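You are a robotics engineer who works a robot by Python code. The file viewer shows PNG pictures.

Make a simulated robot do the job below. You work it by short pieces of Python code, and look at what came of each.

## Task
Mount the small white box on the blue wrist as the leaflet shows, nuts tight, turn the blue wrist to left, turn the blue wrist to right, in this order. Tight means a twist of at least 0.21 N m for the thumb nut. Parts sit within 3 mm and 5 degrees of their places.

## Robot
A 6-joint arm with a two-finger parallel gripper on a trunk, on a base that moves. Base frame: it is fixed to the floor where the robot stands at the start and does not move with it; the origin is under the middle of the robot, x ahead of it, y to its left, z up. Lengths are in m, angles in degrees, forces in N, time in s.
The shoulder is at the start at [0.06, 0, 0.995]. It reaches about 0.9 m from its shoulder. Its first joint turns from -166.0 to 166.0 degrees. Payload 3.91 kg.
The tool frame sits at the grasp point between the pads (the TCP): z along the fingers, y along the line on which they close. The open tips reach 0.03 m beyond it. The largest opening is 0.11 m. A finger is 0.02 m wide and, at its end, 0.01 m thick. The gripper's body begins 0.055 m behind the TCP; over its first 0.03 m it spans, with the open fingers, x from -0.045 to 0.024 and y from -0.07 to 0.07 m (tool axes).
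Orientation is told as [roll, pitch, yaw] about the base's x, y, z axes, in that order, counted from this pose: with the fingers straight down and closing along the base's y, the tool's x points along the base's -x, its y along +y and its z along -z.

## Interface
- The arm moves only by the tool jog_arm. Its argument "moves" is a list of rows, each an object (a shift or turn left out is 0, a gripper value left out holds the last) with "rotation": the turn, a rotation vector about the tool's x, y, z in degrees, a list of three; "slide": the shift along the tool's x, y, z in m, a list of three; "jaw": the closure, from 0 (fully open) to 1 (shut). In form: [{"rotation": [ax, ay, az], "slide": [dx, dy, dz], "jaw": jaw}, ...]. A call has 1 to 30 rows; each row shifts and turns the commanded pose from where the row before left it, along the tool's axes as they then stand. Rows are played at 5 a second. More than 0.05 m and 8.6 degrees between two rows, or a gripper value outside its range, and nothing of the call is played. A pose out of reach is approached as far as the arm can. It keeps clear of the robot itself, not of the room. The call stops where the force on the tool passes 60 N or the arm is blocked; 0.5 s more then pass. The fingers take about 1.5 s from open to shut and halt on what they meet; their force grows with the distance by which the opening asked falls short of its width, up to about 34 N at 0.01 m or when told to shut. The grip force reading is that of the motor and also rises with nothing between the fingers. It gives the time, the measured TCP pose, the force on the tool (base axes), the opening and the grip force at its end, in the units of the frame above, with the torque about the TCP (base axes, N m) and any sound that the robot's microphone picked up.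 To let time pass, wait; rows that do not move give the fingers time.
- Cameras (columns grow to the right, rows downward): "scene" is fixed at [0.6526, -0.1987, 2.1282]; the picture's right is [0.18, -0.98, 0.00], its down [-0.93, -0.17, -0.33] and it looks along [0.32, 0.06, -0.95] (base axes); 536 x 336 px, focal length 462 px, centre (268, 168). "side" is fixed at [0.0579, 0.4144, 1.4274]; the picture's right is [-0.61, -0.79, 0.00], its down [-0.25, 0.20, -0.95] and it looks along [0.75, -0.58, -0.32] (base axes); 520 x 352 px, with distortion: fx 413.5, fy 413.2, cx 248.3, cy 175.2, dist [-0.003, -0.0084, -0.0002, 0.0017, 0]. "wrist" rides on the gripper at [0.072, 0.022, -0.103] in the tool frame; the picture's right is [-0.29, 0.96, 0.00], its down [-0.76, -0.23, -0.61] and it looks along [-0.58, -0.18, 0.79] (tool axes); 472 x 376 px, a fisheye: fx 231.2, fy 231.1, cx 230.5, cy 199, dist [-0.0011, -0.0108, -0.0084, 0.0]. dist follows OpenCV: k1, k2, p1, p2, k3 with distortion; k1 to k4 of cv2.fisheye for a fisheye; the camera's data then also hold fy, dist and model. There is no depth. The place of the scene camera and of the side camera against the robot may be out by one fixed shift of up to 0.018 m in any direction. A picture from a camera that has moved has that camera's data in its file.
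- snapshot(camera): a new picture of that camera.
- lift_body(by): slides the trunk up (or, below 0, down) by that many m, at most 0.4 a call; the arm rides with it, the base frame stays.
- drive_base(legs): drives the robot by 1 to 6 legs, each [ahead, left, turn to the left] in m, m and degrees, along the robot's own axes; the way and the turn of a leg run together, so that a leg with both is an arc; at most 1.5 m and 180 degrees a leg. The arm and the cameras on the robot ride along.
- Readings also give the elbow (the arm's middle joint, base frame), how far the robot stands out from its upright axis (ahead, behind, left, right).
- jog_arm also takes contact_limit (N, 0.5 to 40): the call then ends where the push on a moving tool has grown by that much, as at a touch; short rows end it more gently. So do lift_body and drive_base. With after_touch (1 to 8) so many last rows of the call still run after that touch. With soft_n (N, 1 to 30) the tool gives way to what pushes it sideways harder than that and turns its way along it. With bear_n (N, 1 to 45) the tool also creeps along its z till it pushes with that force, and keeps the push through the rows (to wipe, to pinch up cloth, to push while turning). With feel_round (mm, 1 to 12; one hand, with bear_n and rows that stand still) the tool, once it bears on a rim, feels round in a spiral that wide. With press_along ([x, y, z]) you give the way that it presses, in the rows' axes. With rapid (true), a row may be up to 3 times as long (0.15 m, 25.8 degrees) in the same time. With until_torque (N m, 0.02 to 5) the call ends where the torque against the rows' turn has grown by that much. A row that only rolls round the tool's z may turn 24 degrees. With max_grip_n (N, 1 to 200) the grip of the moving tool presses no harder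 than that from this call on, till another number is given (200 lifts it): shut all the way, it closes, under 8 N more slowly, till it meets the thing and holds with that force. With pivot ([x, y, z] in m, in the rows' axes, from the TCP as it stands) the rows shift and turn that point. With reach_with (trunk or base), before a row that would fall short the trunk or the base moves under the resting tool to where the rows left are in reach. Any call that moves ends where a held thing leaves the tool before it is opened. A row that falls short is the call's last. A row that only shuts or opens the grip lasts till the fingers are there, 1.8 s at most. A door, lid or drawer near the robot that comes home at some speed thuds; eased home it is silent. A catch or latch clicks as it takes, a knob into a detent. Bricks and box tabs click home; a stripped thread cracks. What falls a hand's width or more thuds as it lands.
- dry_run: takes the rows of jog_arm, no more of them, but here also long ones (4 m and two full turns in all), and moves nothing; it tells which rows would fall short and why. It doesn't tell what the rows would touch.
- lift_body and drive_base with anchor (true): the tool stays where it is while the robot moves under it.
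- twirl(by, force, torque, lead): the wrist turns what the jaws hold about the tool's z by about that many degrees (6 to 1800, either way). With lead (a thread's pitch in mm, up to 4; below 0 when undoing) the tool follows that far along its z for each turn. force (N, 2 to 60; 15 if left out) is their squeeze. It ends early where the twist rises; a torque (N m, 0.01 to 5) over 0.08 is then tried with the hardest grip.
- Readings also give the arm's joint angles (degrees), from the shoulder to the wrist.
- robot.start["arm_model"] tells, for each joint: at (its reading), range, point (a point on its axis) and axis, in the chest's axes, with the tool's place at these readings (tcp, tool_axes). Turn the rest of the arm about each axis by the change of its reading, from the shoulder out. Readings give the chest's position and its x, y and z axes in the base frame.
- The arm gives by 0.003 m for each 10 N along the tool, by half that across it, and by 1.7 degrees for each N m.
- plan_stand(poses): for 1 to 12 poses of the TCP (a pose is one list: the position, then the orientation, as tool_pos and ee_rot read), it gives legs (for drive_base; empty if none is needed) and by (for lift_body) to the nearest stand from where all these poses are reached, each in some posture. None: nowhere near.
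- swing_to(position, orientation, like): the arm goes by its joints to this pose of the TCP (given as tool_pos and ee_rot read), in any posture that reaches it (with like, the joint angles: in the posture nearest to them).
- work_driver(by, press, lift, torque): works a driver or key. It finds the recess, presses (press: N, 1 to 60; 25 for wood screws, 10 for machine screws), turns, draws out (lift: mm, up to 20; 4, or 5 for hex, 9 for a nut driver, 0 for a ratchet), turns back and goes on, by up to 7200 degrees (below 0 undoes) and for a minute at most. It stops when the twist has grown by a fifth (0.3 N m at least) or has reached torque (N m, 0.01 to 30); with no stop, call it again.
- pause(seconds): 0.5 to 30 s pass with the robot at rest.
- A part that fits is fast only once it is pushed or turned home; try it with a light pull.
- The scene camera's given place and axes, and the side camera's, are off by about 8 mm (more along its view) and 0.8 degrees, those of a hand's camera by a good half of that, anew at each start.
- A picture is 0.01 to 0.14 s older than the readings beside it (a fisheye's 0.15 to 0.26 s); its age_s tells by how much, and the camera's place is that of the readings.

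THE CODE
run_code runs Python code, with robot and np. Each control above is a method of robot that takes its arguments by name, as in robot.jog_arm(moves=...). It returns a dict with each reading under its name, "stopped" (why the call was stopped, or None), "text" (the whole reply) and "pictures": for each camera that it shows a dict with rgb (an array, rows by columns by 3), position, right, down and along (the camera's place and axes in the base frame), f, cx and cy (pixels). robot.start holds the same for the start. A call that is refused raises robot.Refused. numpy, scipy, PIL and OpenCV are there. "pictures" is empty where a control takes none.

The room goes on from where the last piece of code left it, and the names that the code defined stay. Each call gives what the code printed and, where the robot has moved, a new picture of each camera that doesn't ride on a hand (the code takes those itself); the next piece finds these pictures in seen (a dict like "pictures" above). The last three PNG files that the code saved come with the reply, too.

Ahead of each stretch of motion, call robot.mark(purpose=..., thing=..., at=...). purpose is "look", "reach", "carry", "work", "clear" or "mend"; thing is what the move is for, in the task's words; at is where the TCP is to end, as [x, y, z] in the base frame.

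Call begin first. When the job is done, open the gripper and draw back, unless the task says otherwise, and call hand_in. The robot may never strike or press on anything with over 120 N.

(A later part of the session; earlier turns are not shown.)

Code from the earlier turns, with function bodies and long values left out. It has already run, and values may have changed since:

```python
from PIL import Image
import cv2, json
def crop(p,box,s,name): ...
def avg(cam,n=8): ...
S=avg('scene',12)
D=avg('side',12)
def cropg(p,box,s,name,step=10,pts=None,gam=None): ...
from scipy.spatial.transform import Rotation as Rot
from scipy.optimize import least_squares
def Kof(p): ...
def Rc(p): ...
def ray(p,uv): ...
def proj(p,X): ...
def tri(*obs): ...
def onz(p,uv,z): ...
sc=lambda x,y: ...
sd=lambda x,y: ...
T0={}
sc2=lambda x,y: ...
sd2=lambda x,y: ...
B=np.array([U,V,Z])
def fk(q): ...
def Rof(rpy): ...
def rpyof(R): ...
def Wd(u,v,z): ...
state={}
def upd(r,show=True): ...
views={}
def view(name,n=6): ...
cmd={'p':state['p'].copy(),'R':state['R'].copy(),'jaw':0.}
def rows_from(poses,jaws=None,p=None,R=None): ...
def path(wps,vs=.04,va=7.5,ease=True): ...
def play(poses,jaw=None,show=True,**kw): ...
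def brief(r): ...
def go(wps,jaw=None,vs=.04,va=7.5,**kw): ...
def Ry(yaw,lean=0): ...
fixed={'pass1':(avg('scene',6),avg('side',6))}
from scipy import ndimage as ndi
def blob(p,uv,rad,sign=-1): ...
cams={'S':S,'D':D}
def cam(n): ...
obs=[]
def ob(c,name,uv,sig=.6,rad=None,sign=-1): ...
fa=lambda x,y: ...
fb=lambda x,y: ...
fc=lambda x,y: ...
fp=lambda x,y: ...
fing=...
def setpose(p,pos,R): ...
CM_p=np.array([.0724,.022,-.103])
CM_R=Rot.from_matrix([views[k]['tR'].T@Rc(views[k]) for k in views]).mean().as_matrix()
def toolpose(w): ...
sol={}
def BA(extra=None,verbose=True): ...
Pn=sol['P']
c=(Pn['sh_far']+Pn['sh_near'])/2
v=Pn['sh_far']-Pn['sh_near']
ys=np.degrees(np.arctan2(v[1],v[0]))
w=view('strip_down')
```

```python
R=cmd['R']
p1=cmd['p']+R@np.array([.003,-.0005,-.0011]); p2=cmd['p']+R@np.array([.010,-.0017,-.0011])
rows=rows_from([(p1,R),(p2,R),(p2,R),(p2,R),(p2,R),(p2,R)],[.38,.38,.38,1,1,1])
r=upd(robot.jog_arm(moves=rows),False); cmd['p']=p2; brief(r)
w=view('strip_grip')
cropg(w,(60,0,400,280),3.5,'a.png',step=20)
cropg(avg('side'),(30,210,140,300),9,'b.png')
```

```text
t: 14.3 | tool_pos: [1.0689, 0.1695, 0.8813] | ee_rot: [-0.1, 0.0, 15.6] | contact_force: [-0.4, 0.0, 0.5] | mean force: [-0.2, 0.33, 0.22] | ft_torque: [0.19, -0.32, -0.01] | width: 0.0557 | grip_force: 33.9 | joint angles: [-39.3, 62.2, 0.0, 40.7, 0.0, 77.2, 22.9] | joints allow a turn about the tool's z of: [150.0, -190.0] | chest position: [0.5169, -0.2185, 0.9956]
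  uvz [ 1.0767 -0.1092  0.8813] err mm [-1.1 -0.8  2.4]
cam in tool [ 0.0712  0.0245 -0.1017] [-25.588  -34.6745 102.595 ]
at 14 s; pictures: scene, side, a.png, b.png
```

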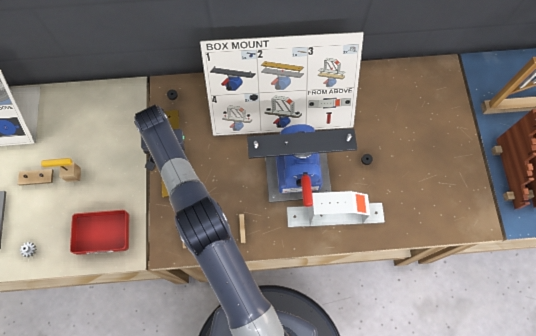

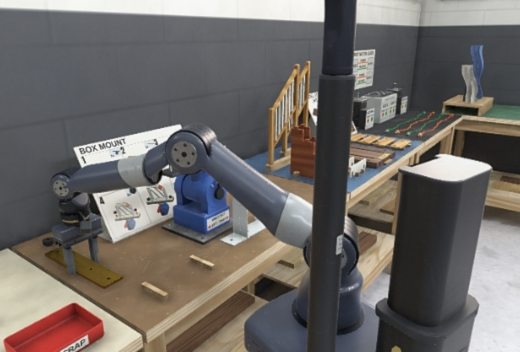

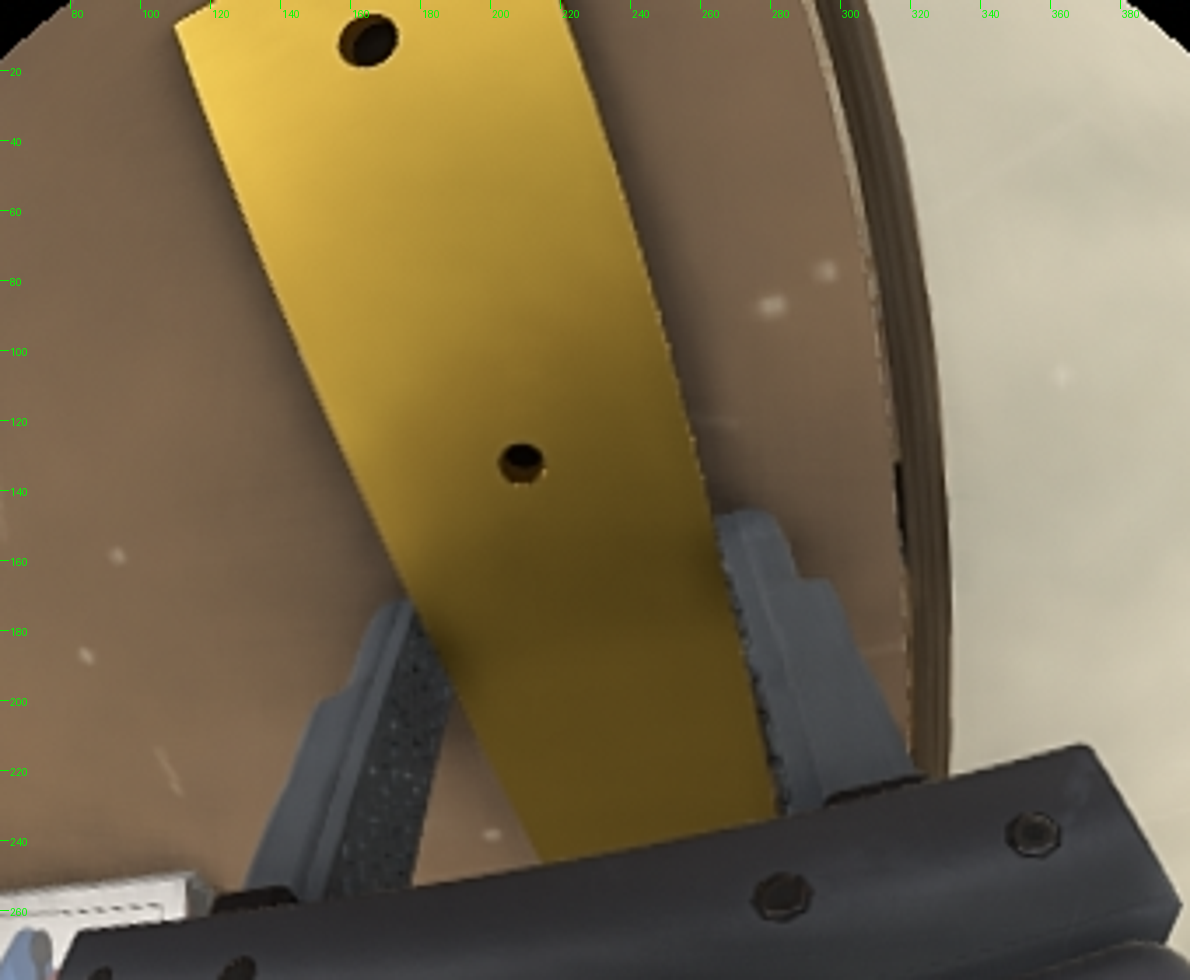

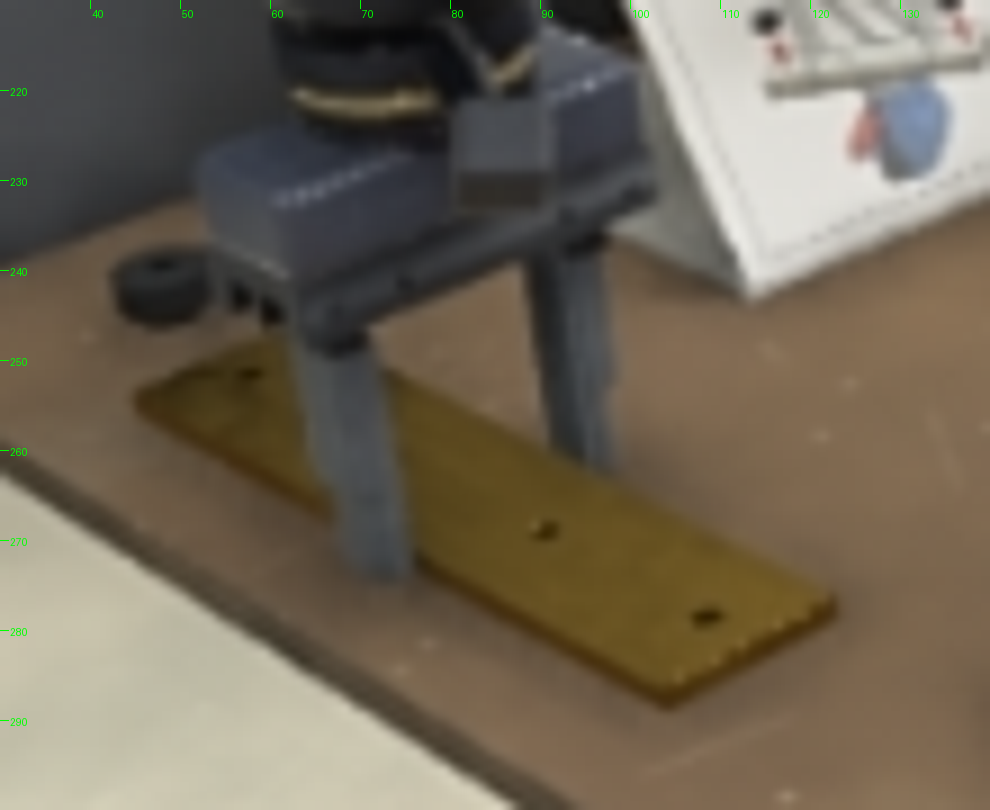

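```python
pc=(Pn['Lbase']+Pn['Rbase'])/2
robot.mark(purpose='carry',thing='yellow strip',at=[float(pc[0]),float(pc[1]),1.095])
r=upd(robot.lift_body(by=.125),False); cmd['p']=cmd['p']+[0,0,.125]; brief(r)
w=view('strip_up')
cropg(w,(60,0,400,280),3.5,'a.png',step=20)
cropg(avg('side'),(20,160,150,290),8,'b.png')
```

```text
t: 16.4 | tool_pos: [1.0696, 0.1715, 1.0048] | ee_rot: [0.0, 0.3, 15.5] | contact_force: [-0.1, 1.1, -3.8] | ft_torque: [0.03, 0.03, 0.02] | width: 0.0557 | grip_force: 33.8 | joint angles: [-39.3, 62.4, 0.0, 40.4, 0.0, 77.4, 22.9] | chest position: [0.5171, -0.2194, 1.1201]
  uvz [ 1.0779 -0.1074  1.0048] err mm [-0.4  1.2  0.9]
cam in tool [ 0.0725  0.0229 -0.1022] [-25.7491 -34.8752 102.6123]
at 16 s; pictures: scene, side, a.png, b.png
```

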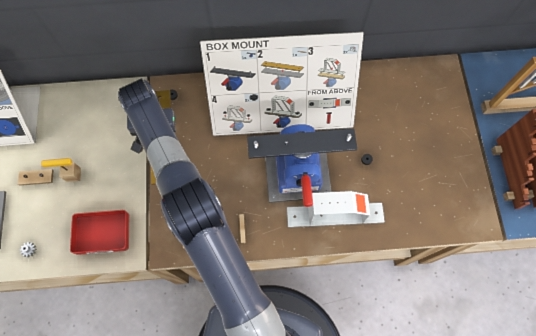

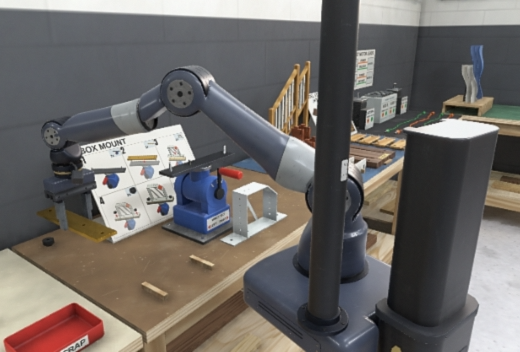

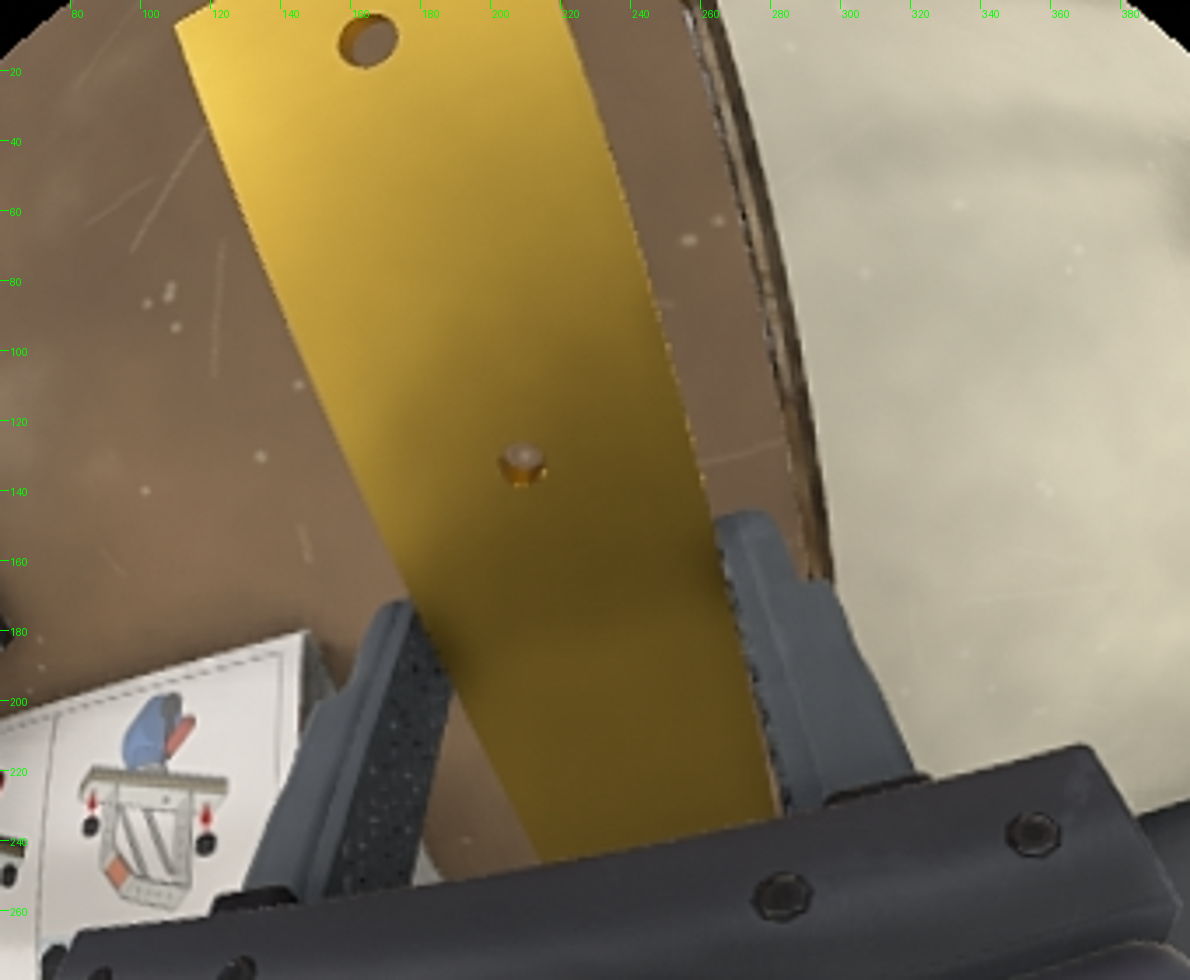

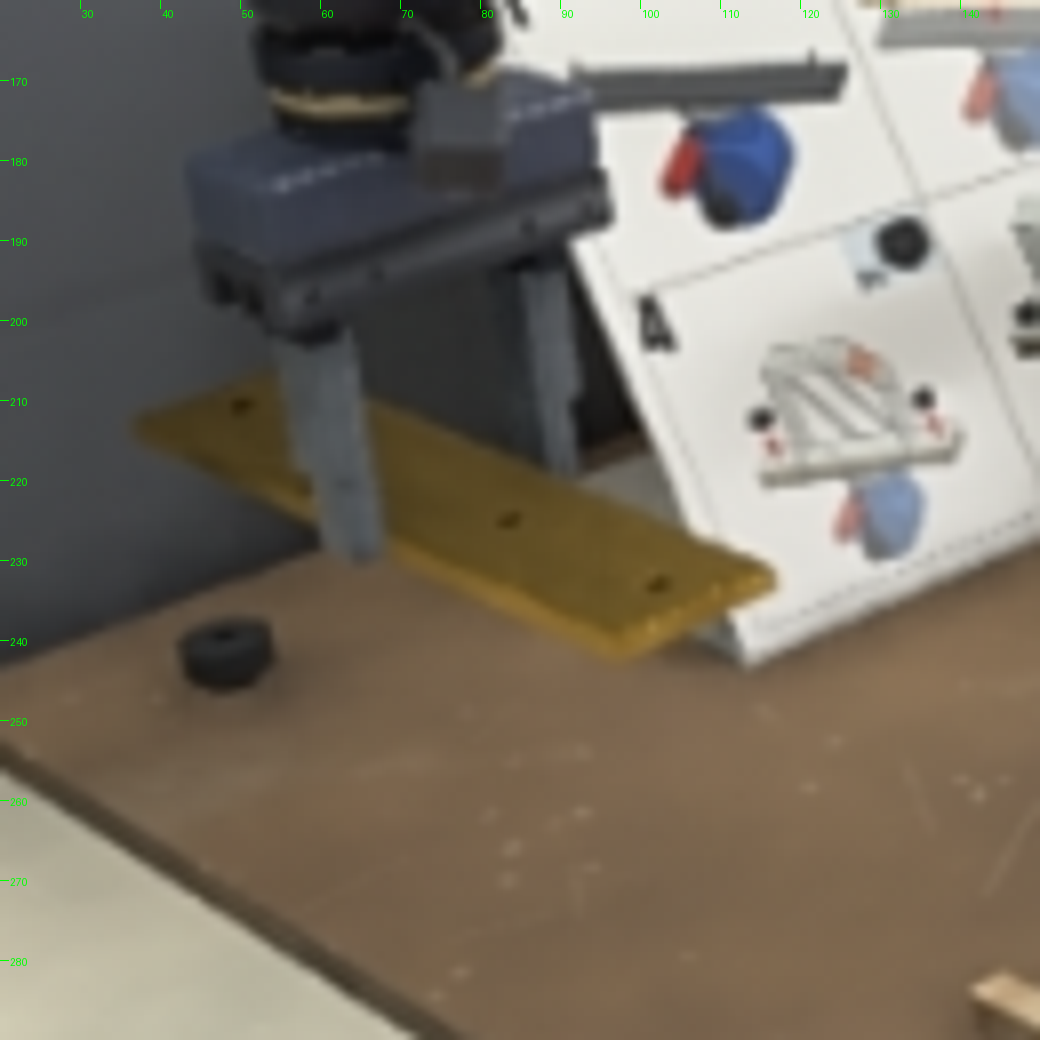

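```python
r=go([(Wd(1.07,-.165,1.13),Ry(-25)),(Wd(1.063,-.30,1.15),Ry(-65)),(Wd(1.056,-.44,1.14),Ry(-75.5))])
w=view('strip_in'); Sx,Dx=avg('scene'),avg('side')
cropg(w,(0,0,340,280),3.5,'a.png',step=20)
cropg(Dx,(130,110,260,200),8,'b.png')
cropg(Sx,(220,80,380,180),7,'c.png')
```

```text
t: 20.0 | tool_pos: [1.1306, -0.1528, 1.1423] | ee_rot: [-0.3, -0.3, -75.6] | contact_force: [0.5, -0.1, -3.3] | ft_torque: [0.04, -0.02, 0.03] | width: 0.0557 | grip_force: 33.7 | joint angles: [-7.9, 43.0, 0.0, 51.8, -0.3, 85.3, 82.5] | joints allow a turn about the tool's z of: [90.0, -250.0] | chest position: [0.5163, -0.2189, 1.1187]
  uvz [ 1.0541 -0.4365  1.1423] err mm [-2.8  2.9  2.3]
cam in tool [ 0.0716  0.0215 -0.102 ] [-25.9607 -34.6127 102.5055]
at 20 s; pictures: scene, side, a.png, b.png, c.png
```

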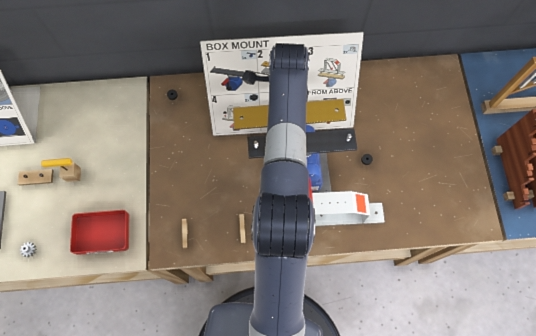

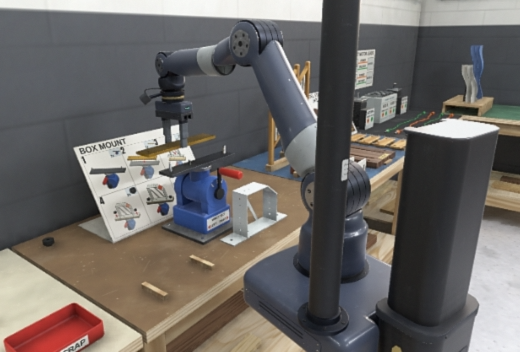

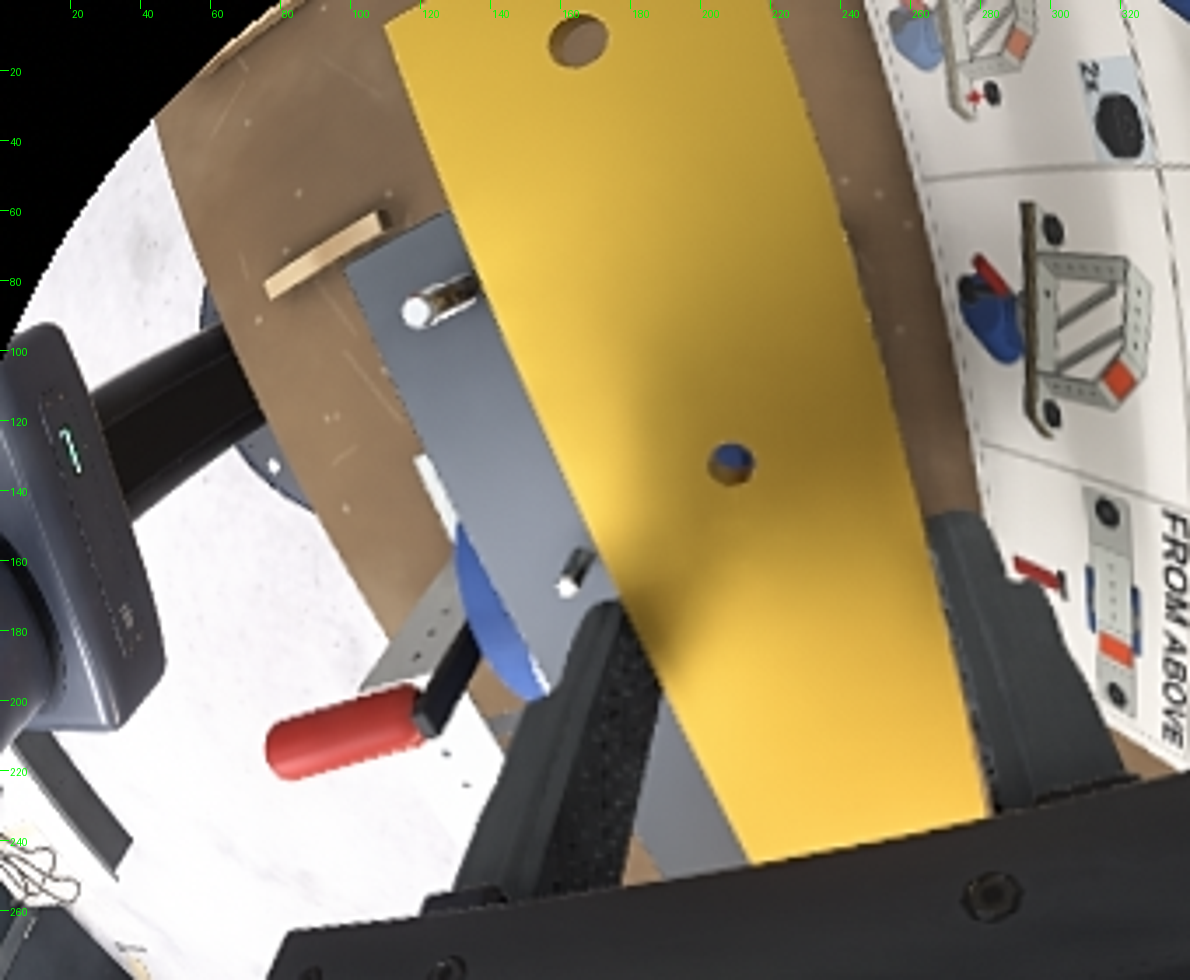

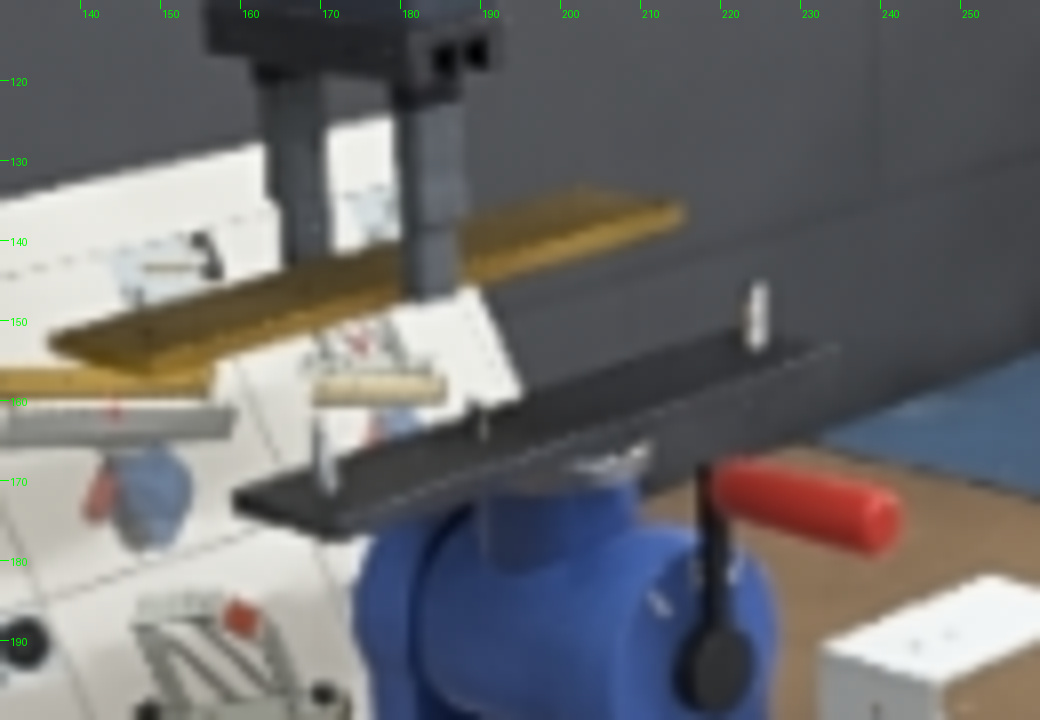

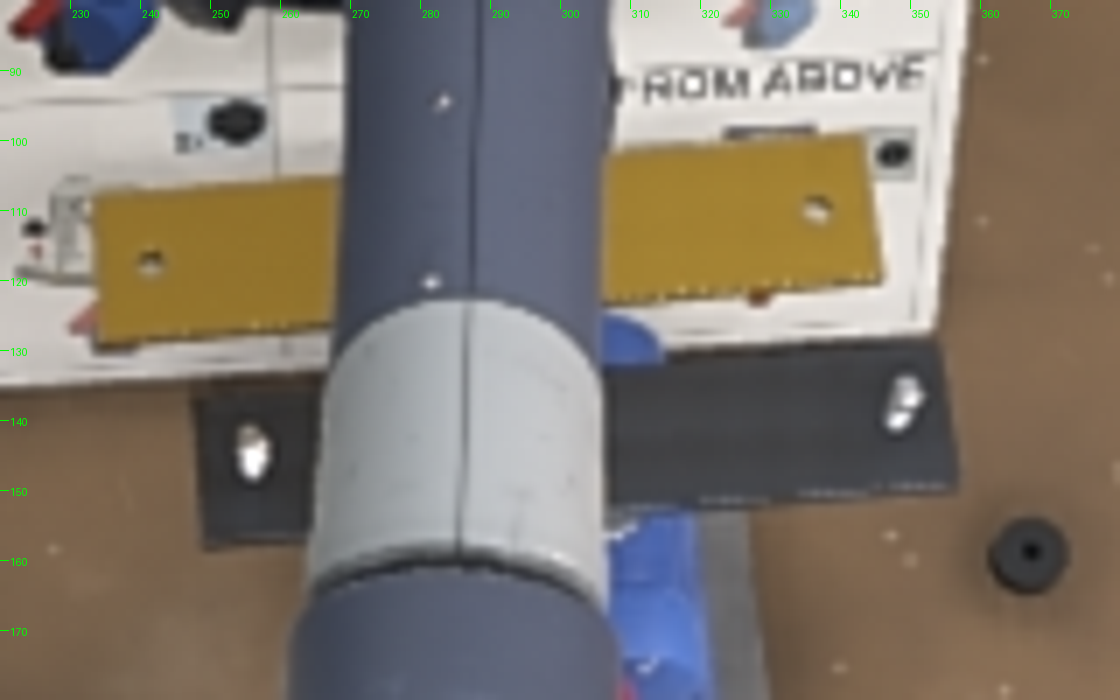

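```python
w=views['strip_in']
cropg(w,(105,68,145,102),25,'a.png',step=5)
cropg(w,(150,148,180,178),25,'b.png',step=5)
im=np.hstack([cv2.resize(w['rgb'][0:26,152:178],None,fx=20,fy=20,interpolation=cv2.INTER_CUBIC),cv2.resize(w['rgb'][120:146,196:222],None,fx=20,fy=20,interpolation=cv2.INTER_CUBIC)])
Image.fromarray(im).save('c.png')
def wcam(w,pose=None):
    p,R=toolpose(w) if pose is None else pose
    return setpose(w,p+R@sol['mp'],R@sol['mR'])
def tcam(w): return setpose(w,sol['mp'],sol['mR'])
for vn_,l in {'strip_down':{0:(742,253),1:(797,217),2:(86,522),3:(56,626),5:(466,810)},'strip_grip':{0:(772,305),1:(825,270),2:(118,555),3:(86,655),5:(491,834)},'strip_up':{0:(689,239),1:(718,220),2:(299,384),3:(261,456),7:(145,490),8:(176,327)}}.items():
    for i,a in l.items():
        ob(vn_,f'sp{i}',fa(*a),.4,4.5 if vn_!='strip_up' else 3.2,1); print(vn_,i,proj(wcam(views[vn_]),sol['P'][f'sp{i}'])[0]-obs[-1][2])
```

```text
strip_down 0 [-0.4751  0.0186]
strip_down 1 [-0.3277 -0.0802]
strip_down 2 [-1.1767  0.454 ]
strip_down 3 [-1.1615  0.4239]
strip_down 5 [-0.7182  0.5983]
strip_grip 0 [-0.2777  0.3779]
strip_grip 1 [-0.2336  0.3322]
strip_grip 2 [-0.1221 -0.1209]
strip_grip 3 [-0.2703 -0.1214]
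strip_grip 5 [-0.4821  0.0388]
strip_up 0 [-0.3729  0.3179]
strip_up 1 [-0.3985  0.1681]
strip_up 2 [-0.6138  0.4433]
strip_up 3 [-0.6284  0.4925]
strip_up 7 [-0.6382  0.5959]
strip_up 8 [-0.623   0.3851]
at 20 s; pictures: a.png, b.png, c.png
```

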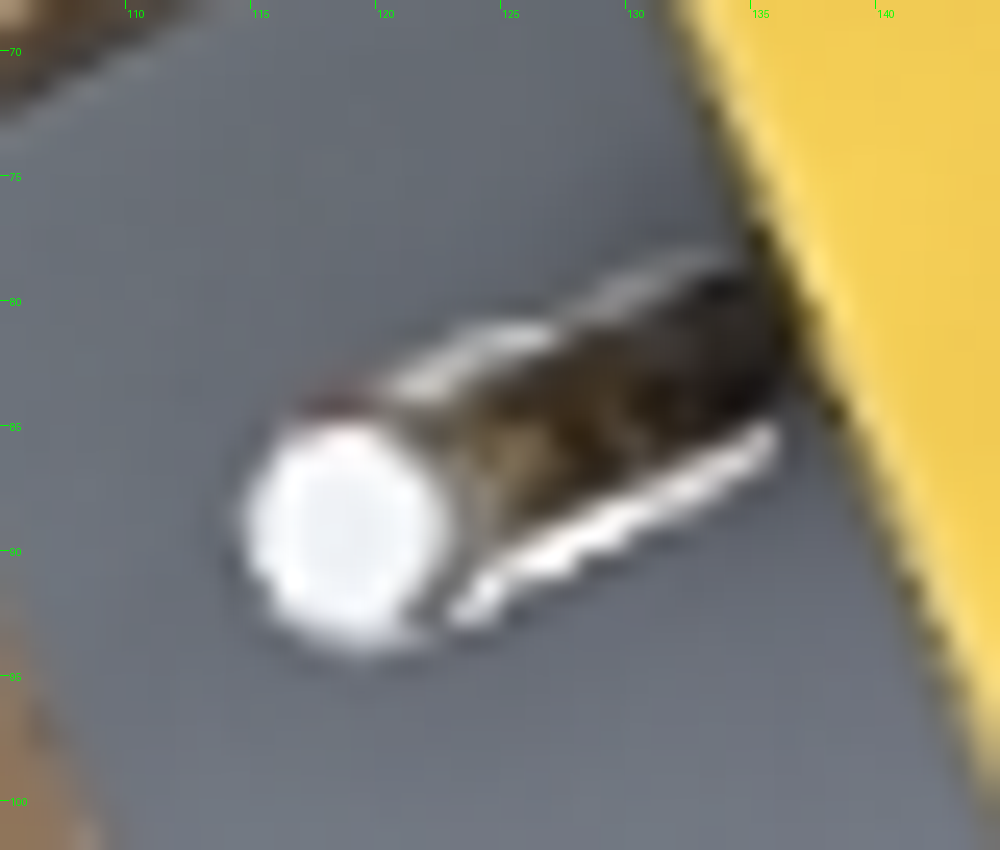

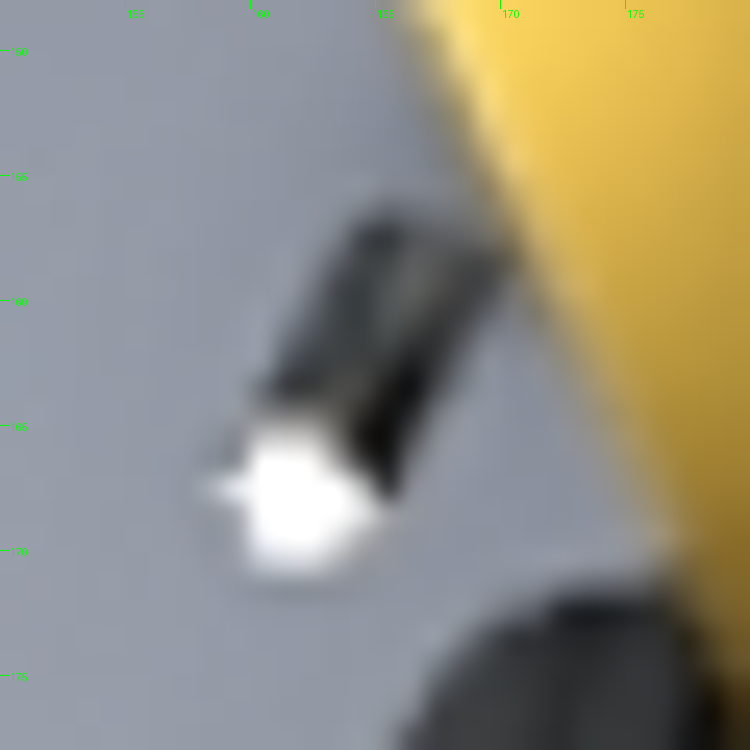

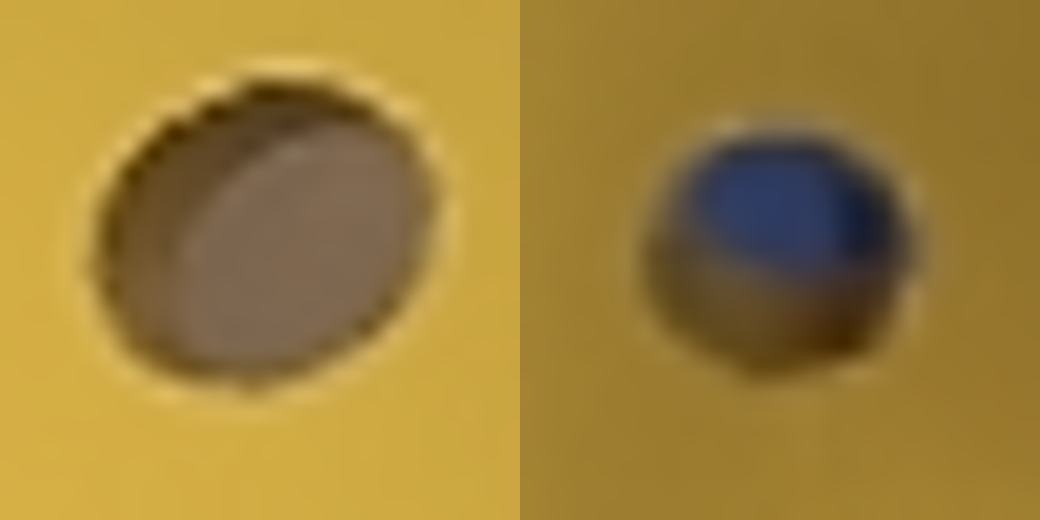

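```python
ob('strip_in','Ltop',(118.8,89.0),.3); ob('strip_in','pintop',(161.9,168.0),.3); ob('strip_in','Lbase',(134.2,82.2),1.0); ob('strip_in','plFL',(343/3.5,265/3.5),.7)
obs[:]=[o for o in obs if not(o[1].startswith('sh_') and o[0]=='x')]
BA(extra=lambda P:[(P['sp0'][2]-.8492)/.0007])
def edges(p,uvs,nrm,half=3,sig=.7,chan=None):
    img=ndi.gaussian_filter(p['rgb'].astype(float),(sig,sig,0)); t=np.arange(-half,half+.01,.1); out=[];st=[]
    for uv,n in zip(uvs,nrm):
        xy=uv[None]+t[:,None]*n[None]-.5
        val=np.array([ndi.map_coordinates(img[...,c],[xy[:,1],xy[:,0]],order=1,mode='nearest') for c in range(3)])
        g=np.gradient(val,axis=1); g=np.linalg.norm(g,axis=0) if chan is None else np.abs(np.array(chan)@g)
        g=ndi.gaussian_filter1d(g,4); i=g.argmax(); wgt=np.clip(g-.6*g[i],0,None)*(np.abs(t-t[i])<1.5)
        out.append(uv+n*(t*wgt).sum()/max(wgt.sum(),1e-9)); st.append(g[i]*10)
    return np.array(out),np.array(st)
def curve_edges(p,X,half=3,**k):
    uv=proj(p,X); tg=np.gradient(uv,axis=0); tg/=np.linalg.norm(tg,axis=1)[:,None]
    return edges(p,uv,np.c_[-tg[:,1],tg[:,0]],half,**k)
def line(a,b,n=30): return np.linspace(np.array(a,float),np.array(b,float),n)
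def circ(c,r,n=36):
    a=np.linspace(0,2*np.pi,n,endpoint=False); return np.array(c)+r*np.c_[np.cos(a),np.sin(a),0*a]
def backz(p,uvs,z): return np.array([onz(p,uv,z) for uv in uvs])
def fitc(X):
    s=least_squares(lambda c:np.hypot(X[:,0]-c[0],X[:,1]-c[1])-c[2],[X[:,0].mean(),X[:,1].mean(),.004],loss='soft_l1',f_scale=.0002); return s.x
def strip_in_tool(w,z=.025):
    t=tcam(w); out={}
    for n,uv,r in(('near',(165.2,11.8),.0042),('mid',(208.9,132.5),.0036)):
        c=onz(t,uv,z); e,_=curve_edges(t,circ(c,r),2); out[n]=fitc(backz(t,e,z))
    for n,y in(('+',.028),('-',-.028)):
        e,st=curve_edges(t,line([.09,y,z],[-.05,y,z],40),4,chan=[1,.5,-1.5]); X=backz(t,e,z); k=np.polyfit(X[:,0],X[:,1],1); out[n]=(np.degrees(k[0]),k[1],np.std(X[:,1]-np.polyval(k,X[:,0])))
    return out
for z in (.024,.026): print(z,strip_in_tool(views['strip_up'],z))
print(strip_in_tool(views['strip_in']))
C=sol['C']; Pn=sol['P']; zp=Pn['Lbase'][2]
def edge_uv(p,u,v0,v1,z,half=3,n=30,**k):
    e,st=curve_edges(p,line(Wd(u,v0,z),Wd(u,v1,z),n),half,**k); return backz(p,e,z)@B.T
def rep(name,X):
    s=least_squares(lambda k:k[0]*(X[:,1]+.476)+k[1]-X[:,0],[0,X[:,0].mean()],loss='soft_l1',f_scale=.0003); print(name,'yaw',14.8-np.degrees(s.x[0]),'u',s.x[1],'rms',np.std(s.fun))
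uc=(B@Pn['Ltop'])[0]
rep('in front',edge_uv(C['strip_in'],uc-.028,-.345,-.46,zp))
rep('p1 back',edge_uv(C['pass1'],uc+.028,-.345,-.46,zp))
rep('S back',np.r_[edge_uv(C['S'],uc+.028,-.35,-.6,zp,half=2)])
rep('S front',np.r_[edge_uv(C['S'],uc-.028,-.35,-.6,zp,half=2)])
p,R=sol['TP']['strip_in']; print(B@p,rpyof(R))
Sc=dict(C['S']); Sc['rgb']=Sx['rgb']; us=(B@p)[0]
for s_ in(1,-1): rep('S strip',np.r_[edge_uv(Sc,us+s_*.028,-.32,-.385,p[2]-.025,half=2),edge_uv(Sc,us+s_*.028,-.50,-.575,p[2]-.025,half=2)])
v=Pn['Rtop']-Pn['Ltop']; print(np.degrees(np.arctan2(v[1],v[0]))+90)
```

```text
cost 29.14801237571748 n 365 mount [0.1537 3.1232 1.6212] [ 0.0154  0.1946 -0.4405] sd [0.6001 0.408  0.7385] [0.098  0.1463 0.1174] table 0.8477761994484663 0.0008409208834579063 fw 0.00927734308068069
S [-0.0013  0.0004  0.0019] [ 0.258   0.3337 -0.7285] D [ 0.0024 -0.0002 -0.0042] [ 0.3427 -0.0487 -0.4359]
Lbase [ 0.9982 -0.3612  1.0629] [0.6 0.6 1.3]
Ltop [ 0.9981 -0.3612  1.0878] [0.6 0.6 1. ]
Rbase [ 0.9961 -0.5916  1.0626] [1.7 1.4 2.1]
Rtop [ 0.996  -0.5915  1.0874] [1.7 1.4 2.1]
boxBL [ 0.8889 -0.4341  0.852 ] [1.4 1.1 2.3]
boxBR [ 0.8754 -0.7035  0.8574] [ 5.1  2.1 11.8]
boxFL [ 0.8327 -0.4316  0.8519] [1.4 1.1 2.2]
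boxFR [ 0.8216 -0.7022  0.851 ] [2.3 1.6 3.5]
boxhL [ 0.8601 -0.4533  0.8529] [1.  0.7 1.4]
boxhR [ 0.8494 -0.6831  0.8529] [1.5 0.9 1.4]
boxsBR [ 0.8806 -0.6442  0.9485] [1.7 1.3 2.7]
boxsFR [ 0.8241 -0.6406  0.9497] [1.5 1.2 2.2]
boxtBL [ 0.8867 -0.4945  0.9887] [1.9 1.5 2.4]
boxtBR [ 0.883  -0.5954  0.9875] [1.9 1.2 2.6]
boxtFL [ 0.8306 -0.4922  0.9869] [1.1 1.  1.8]
leafBL [ 1.1296 -0.2376  0.8519] [1.5 1.1 1.9]
nutL [ 1.2733 -0.1197  0.8648] [2.2 1.6 2.3]
nutR [ 1.0078 -0.6818  0.8648] [2.1 1.5 2.3]
pintop [ 0.9972 -0.4361  1.0782] [0.6 0.7 1.1]
plBL [ 1.027  -0.3419  1.0618] [1.8 0.9 2.4]
plFL [ 0.9712 -0.3408  1.0621] [0.7 0.7 1.2]
plFR [ 0.9675 -0.6085  1.0634] [2.  1.8 2.4]
sh_far [ 1.2018 -0.1056  0.8558] [1.  0.6 1. ]
sh_mid [ 1.0469 -0.1071  0.8558] [0.6 0.5 1. ]
sh_near [ 0.972  -0.1078  0.8559] [0.6 0.5 1. ]
fing [[-0.9, 0.0], [0.2, 0.6], [1.5, -0.3], [1.4, -0.6], [-0.6, 0.3], [0.8, 0.1], [1.0, -0.2]]
0.024 {'near': array([0.1051, 0.    , 0.0046]), 'mid': array([ 0.0304, -0.0005,  0.0035]), '+': (np.float64(0.013701843088966763), np.float64(0.02775546974380191), np.float64(0.0002103007407453914)), '-': (np.float64(0.2782447960466466), np.float64(-0.028252254187870193), np.float64(0.00039663276271362246))}
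0.026 {'near': array([ 0.1056, -0.0004,  0.0047]), 'mid': array([ 0.0297, -0.0009,  0.0035]), '+': (np.float64(0.03788429224464094), np.float64(0.027781577839732164), np.float64(0.00019943780195035636)), '-': (np.float64(0.19022410449960162), np.float64(-0.028995938207639193), np.float64(6.514854597299398e-05))}
{'near': array([ 0.1052, -0.0002,  0.0046]), 'mid': array([ 0.0301, -0.0006,  0.0038]), '+': (np.float64(0.06395949071535909), np.float64(0.027591860045662824), np.float64(0.0001183760317192246)), '-': (np.float64(0.3013387144211878), np.float64(-0.028651219776762337), np.float64(4.886228158339652e-05))}
in front yaw 13.811895314419896 u 0.9692539061918458 rms 0.0005061685576926635
p1 back yaw 14.375825461972205 u 1.0256268328049285 rms 0.0019275997217717952
S back yaw 13.971002805783213 u 1.0293609525453338 rms 0.0019350109228714956
S front yaw 14.407926942719877 u 0.9669250733329476 rms 0.0015405157481269795
[ 1.054  -0.4361  1.1417] [ -0.2329  -0.3123 -75.5505]
S strip yaw 15.305432299631375 u 1.0845218377165495 rms 0.0011526604818225229
S strip yaw 14.430669936101145 u 1.023599746087132 rms 0.0006318567294360161
14.275645468996345
at 20 s; pictures: none, as the robot has not moved
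```

```python
a=backz(Sc,[(220+151/7,80+262/7),(220+817/7,80+208/7)],p[2]-.025); v=a[1]-a[0]; print('strip in scene',a@B.T,np.degrees(np.arctan2(v[1],v[0]))+90,np.linalg.norm(v))
print('strip by tool',B@(p+R@[.1053,-.0002,.025]),B@(p+R@[-.1247,-.0008,.025]))
np.set_printoptions(precision=1)
for n,X in {'in front':edge_uv(C['strip_in'],uc-.028,-.345,-.46,zp,half=2),'p1 back':edge_uv(C['pass1'],uc+.028,-.345,-.46,zp,half=2),'p1 back R':edge_uv(C['pass1'],uc+.026,-.585,-.605,zp,half=2,n=6),
  'p1 frontlow':edge_uv(C['pass1'],uc-.029,-.345,-.605,zp-.006,half=2,n=40),'S front':edge_uv(C['S'],uc-.030,-.35,-.6,zp,half=1.5),'S back':edge_uv(C['S'],uc+.027,-.35,-.6,zp,half=1.5)}.items():
    print(n,(X[:,0]-uc)*1000)
np.set_printoptions(precision=4)
```

```text
strip in scene [[ 1.056  -0.3327  1.1167]
 [ 1.0547 -0.5635  1.1167]] 14.468943870251593 0.23081238730463913
strip by tool [ 1.0544 -0.331   1.1161] [ 1.0524 -0.561   1.1174]
in front [-26.6 -26.9 -27.  -26.9 -27.  -27.1 -27.1 -27.2 -27.2 -26.7 -27.  -27.2 -27.1 -27.8 -27.7 -27.7 -28.  -27.9 -29.8 -28.1 -27.9 -28.3 -28.1 -28.3 -28.1 -28.3
 -28.1 -28.3 -28.1 -30. ]
p1 back [28.7 28.4 28.4 28.1 28.2 28.1 27.9 28.  28.  27.7 27.9 28.2 30.2 30.8 30.9 30.6 27.  28.2 30.7 30.6 26.3 26.9 27.3 27.6 27.4 27.1 27.3 27.3 27.7 27.1]
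p1 back R [23.7 25.5 25.9 25.7 26.  25.6]
p1 frontlow [-28.4 -28.7 -28.7 -28.7 -28.8 -27.  -29.1 -29.  -26.8 -26.8 -26.7 -26.7 -26.6 -26.6 -26.8 -26.7 -29.8 -31.3 -30.2 -30.  -30.8 -31.  -30.4 -30.3 -30.4 -30.3
 -30.6 -30.6 -30.6 -31.  -30.9 -31.  -30.9 -31.  -30.9 -31.  -31.  -31.2 -31.4 -31.3]
S front [-30.4 -29.9 -30.  -30.8 -31.3 -27.3 -28.4 -31.5 -27.1 -28.3 -30.4 -32.  -31.3 -31.7 -32.9 -27.4 -33.3 -26.9 -32.4 -32.3 -32.3 -32.7 -32.5 -32.3 -31.9 -32.7
 -32.3 -31.8 -32.4 -32.3]
S back [29.3 29.5 28.4 27.6 28.6 29.  27.8 27.3 30.7 27.8 27.4 27.7 28.  28.5 29.7 29.8 27.2 26.9 26.3 30.4 30.3 30.2 30.2 30.1 30.  29.7 29.8 29.8 29.2 28.9]
at 20 s; pictures: none, as the robot has not moved
```

```python
cmd['p'],cmd['R']=[a.copy() for a in sol['TP']['strip_in']]
Rt=Ry(-75.75); hole=np.array([.1052,-.0002,.025])
pt=np.r_[Pn['Ltop'][:2],1.098]-Rt@hole
r=go([(pt+Wd(.012,.006,.006),Rt),(pt,Rt)],vs=.02)
w=view('strip_hover'); Sx,Dx=avg('scene'),avg('side')
wc=wcam(w)
cropg(w,(145,0,190,36),22,'a.png',step=5,pts=proj(wc,circ(Pn['Ltop'],.003,12)))
cropg(Dx,(140,120,260,190),8,'b.png')
cropg(Sx,(230,100,380,170),7,'c.png')
p,R=toolpose(w); print(B@(p+R@hole),B@(p+R@[-.1247,-.0006,.025]),rpyof(R))
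```

```text
t: 21.4 | tool_pos: [1.0879, -0.1983, 1.122] | ee_rot: [-0.1, 0.2, -75.5] | contact_force: [0.0, -0.1, -3.2] | ft_torque: [0.03, 0.03, 0.02] | width: 0.0557 | grip_force: 33.7 | joint angles: [-3.2, 36.2, 0.0, 66.6, 0.2, 77.4, 77.8] | joints allow a turn about the tool's z of: [90.0, -250.0] | chest position: [0.5162, -0.219, 1.1187]
  uvz [ 1.0012 -0.4696  1.122 ] err mm [ 4.5 -2.2 -1. ]
cam in tool [ 0.0716  0.0204 -0.103 ] [-25.7719 -34.7943 102.4604]
[ 1.0005 -0.3648  1.0974] [ 0.9991 -0.5947  1.0966] [ -0.1413   0.1867 -75.4547]
at 21 s; pictures: scene, side, a.png, b.png, c.png
```

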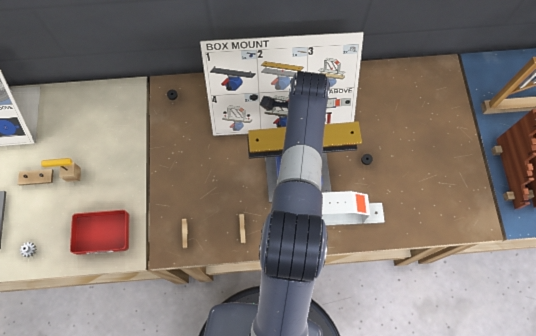

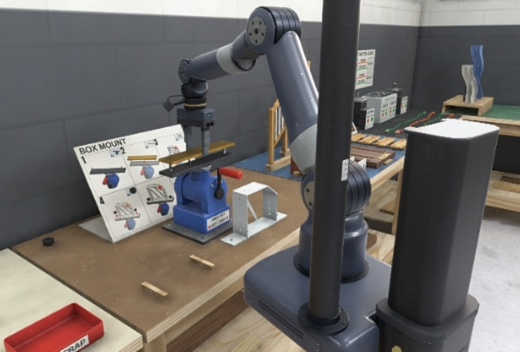

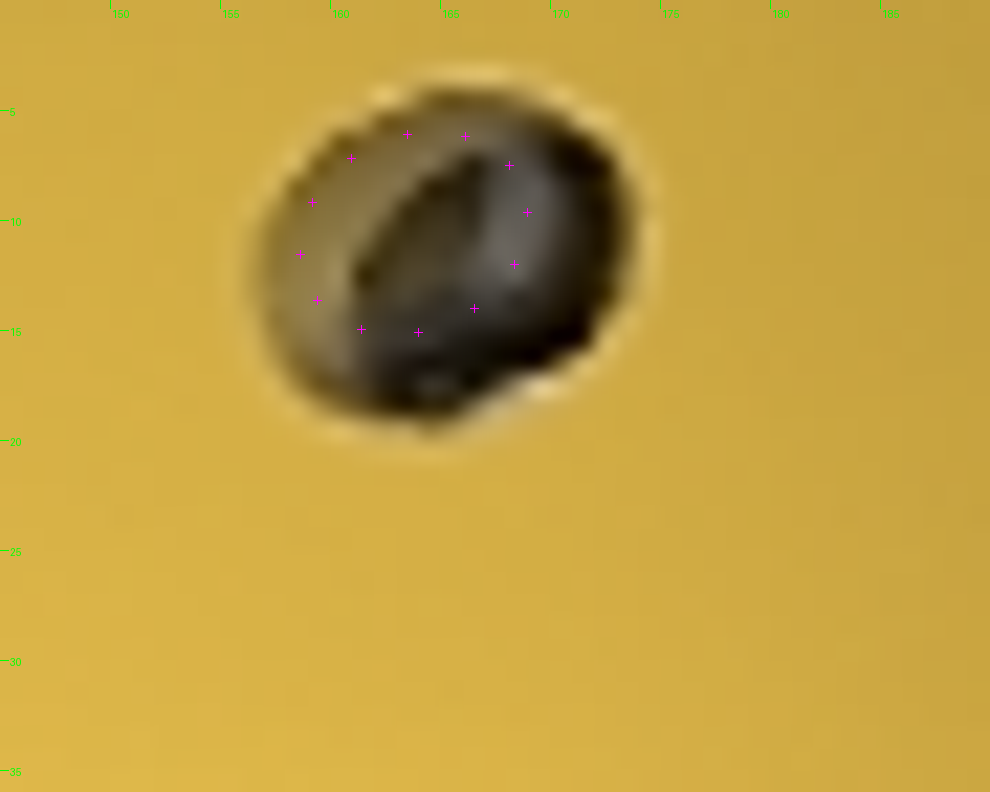

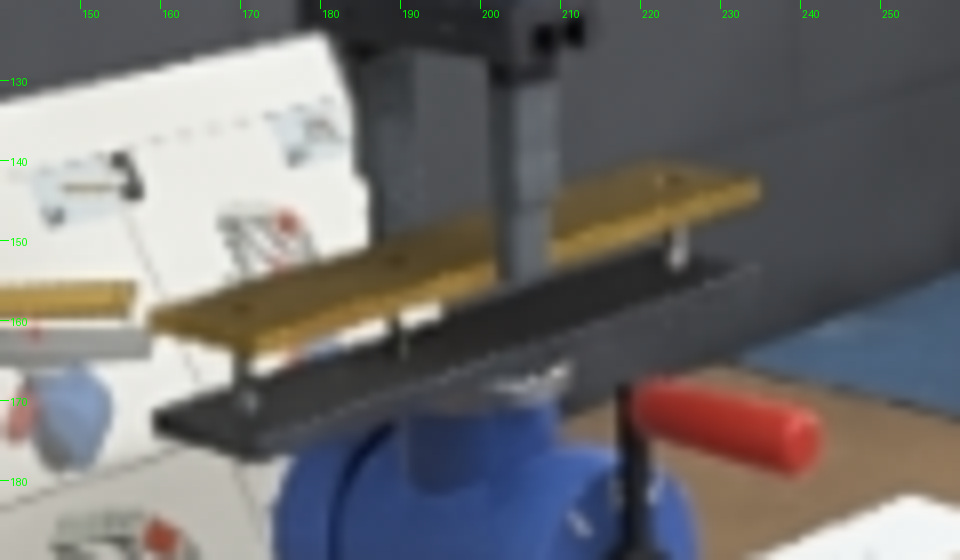

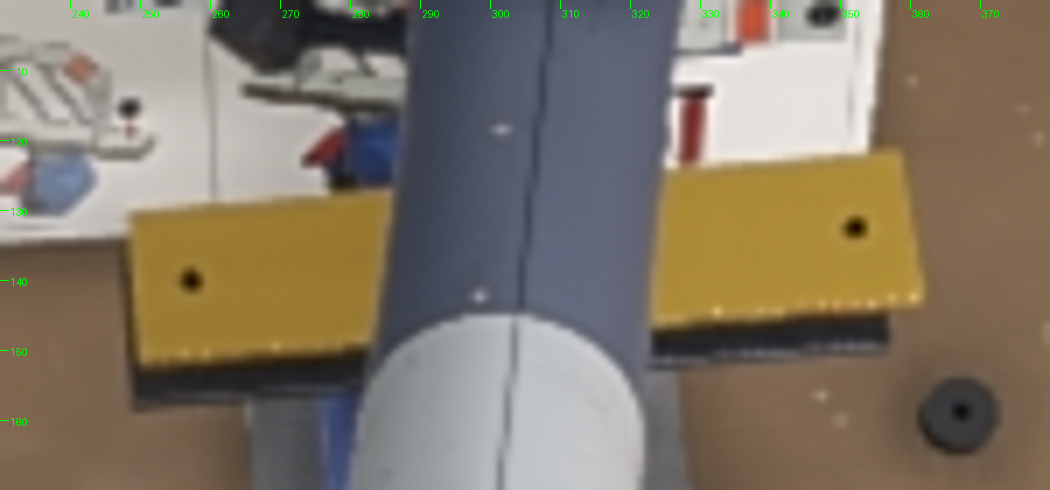

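```python
def nudge(du=0,dv=0,dz=0,rot=(0,0,0),n=2,**kw):
    p0,R0_=cmd['p'].copy(),cmd['R'].copy()
    poses=[(p0+Wd(du,dv,dz)*i/n,Rot.from_rotvec(B.T@np.radians(rot)*i/n).as_matrix()@R0_) for i in range(1,n+1)]
    return play(poses,**kw)
def scene_holes(z,guess):
    Sc=dict(sol['C']['S']); Sc['rgb']=avg('scene')['rgb']
    return np.array([B@onz(Sc,blob(Sc,proj(Sc,g)[0],3.2),z) for g in guess])
print(scene_holes(1.097,[p+R@hole,p+R@[-.1247,-.0006,.025]]))
r=nudge(-.0028,.0034,-.001,rot=(0,0,-.25))
w=view('strip_hover2'); wc=wcam(w)
cropg(w,(145,0,190,36),22,'a.png',step=5,pts=proj(wc,circ(Pn['Ltop'],.003,12)),gam=.7)
p,R=toolpose(w); print(B@(p+R@hole),B@(p+R@[-.1247,-.0006,.025]),rpyof(R))
print(scene_holes(p[2]-.025,[p+R@hole,p+R@[-.1247,-.0006,.025]]))
```

```text
[[ 1.0019 -0.3657  1.097 ]
 [ 0.9998 -0.5965  1.097 ]]
t: 22.0 | tool_pos: [1.0821, -0.1976, 1.1241] | ee_rot: [0.3, 0.1, -75.9] | contact_force: [0.0, 0.5, -3.1] | ft_torque: [0.05, 0.02, -0.04] | width: 0.0557 | grip_force: 34.1 | joint angles: [-3.5, 35.1, 0.0, 68.0, 0.3, 76.6, 78.5] | joints allow a turn about the tool's z of: [90.0, -250.0] | chest position: [0.5161, -0.219, 1.1186]
  uvz [ 0.9957 -0.4675  1.1241] err mm [ 2.3 -4.1  2.1]
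cam in tool [ 0.074   0.0226 -0.1017] [-25.7012 -34.6858 102.5487]
[ 0.9972 -0.3613  1.0986] [ 0.9941 -0.5912  1.0981] [  0.2883   0.14   -75.8821]
[[ 0.9986 -0.3623  1.0984]
 [ 0.9944 -0.5921  1.0984]]
at 22 s; pictures: scene, side, a.png
```

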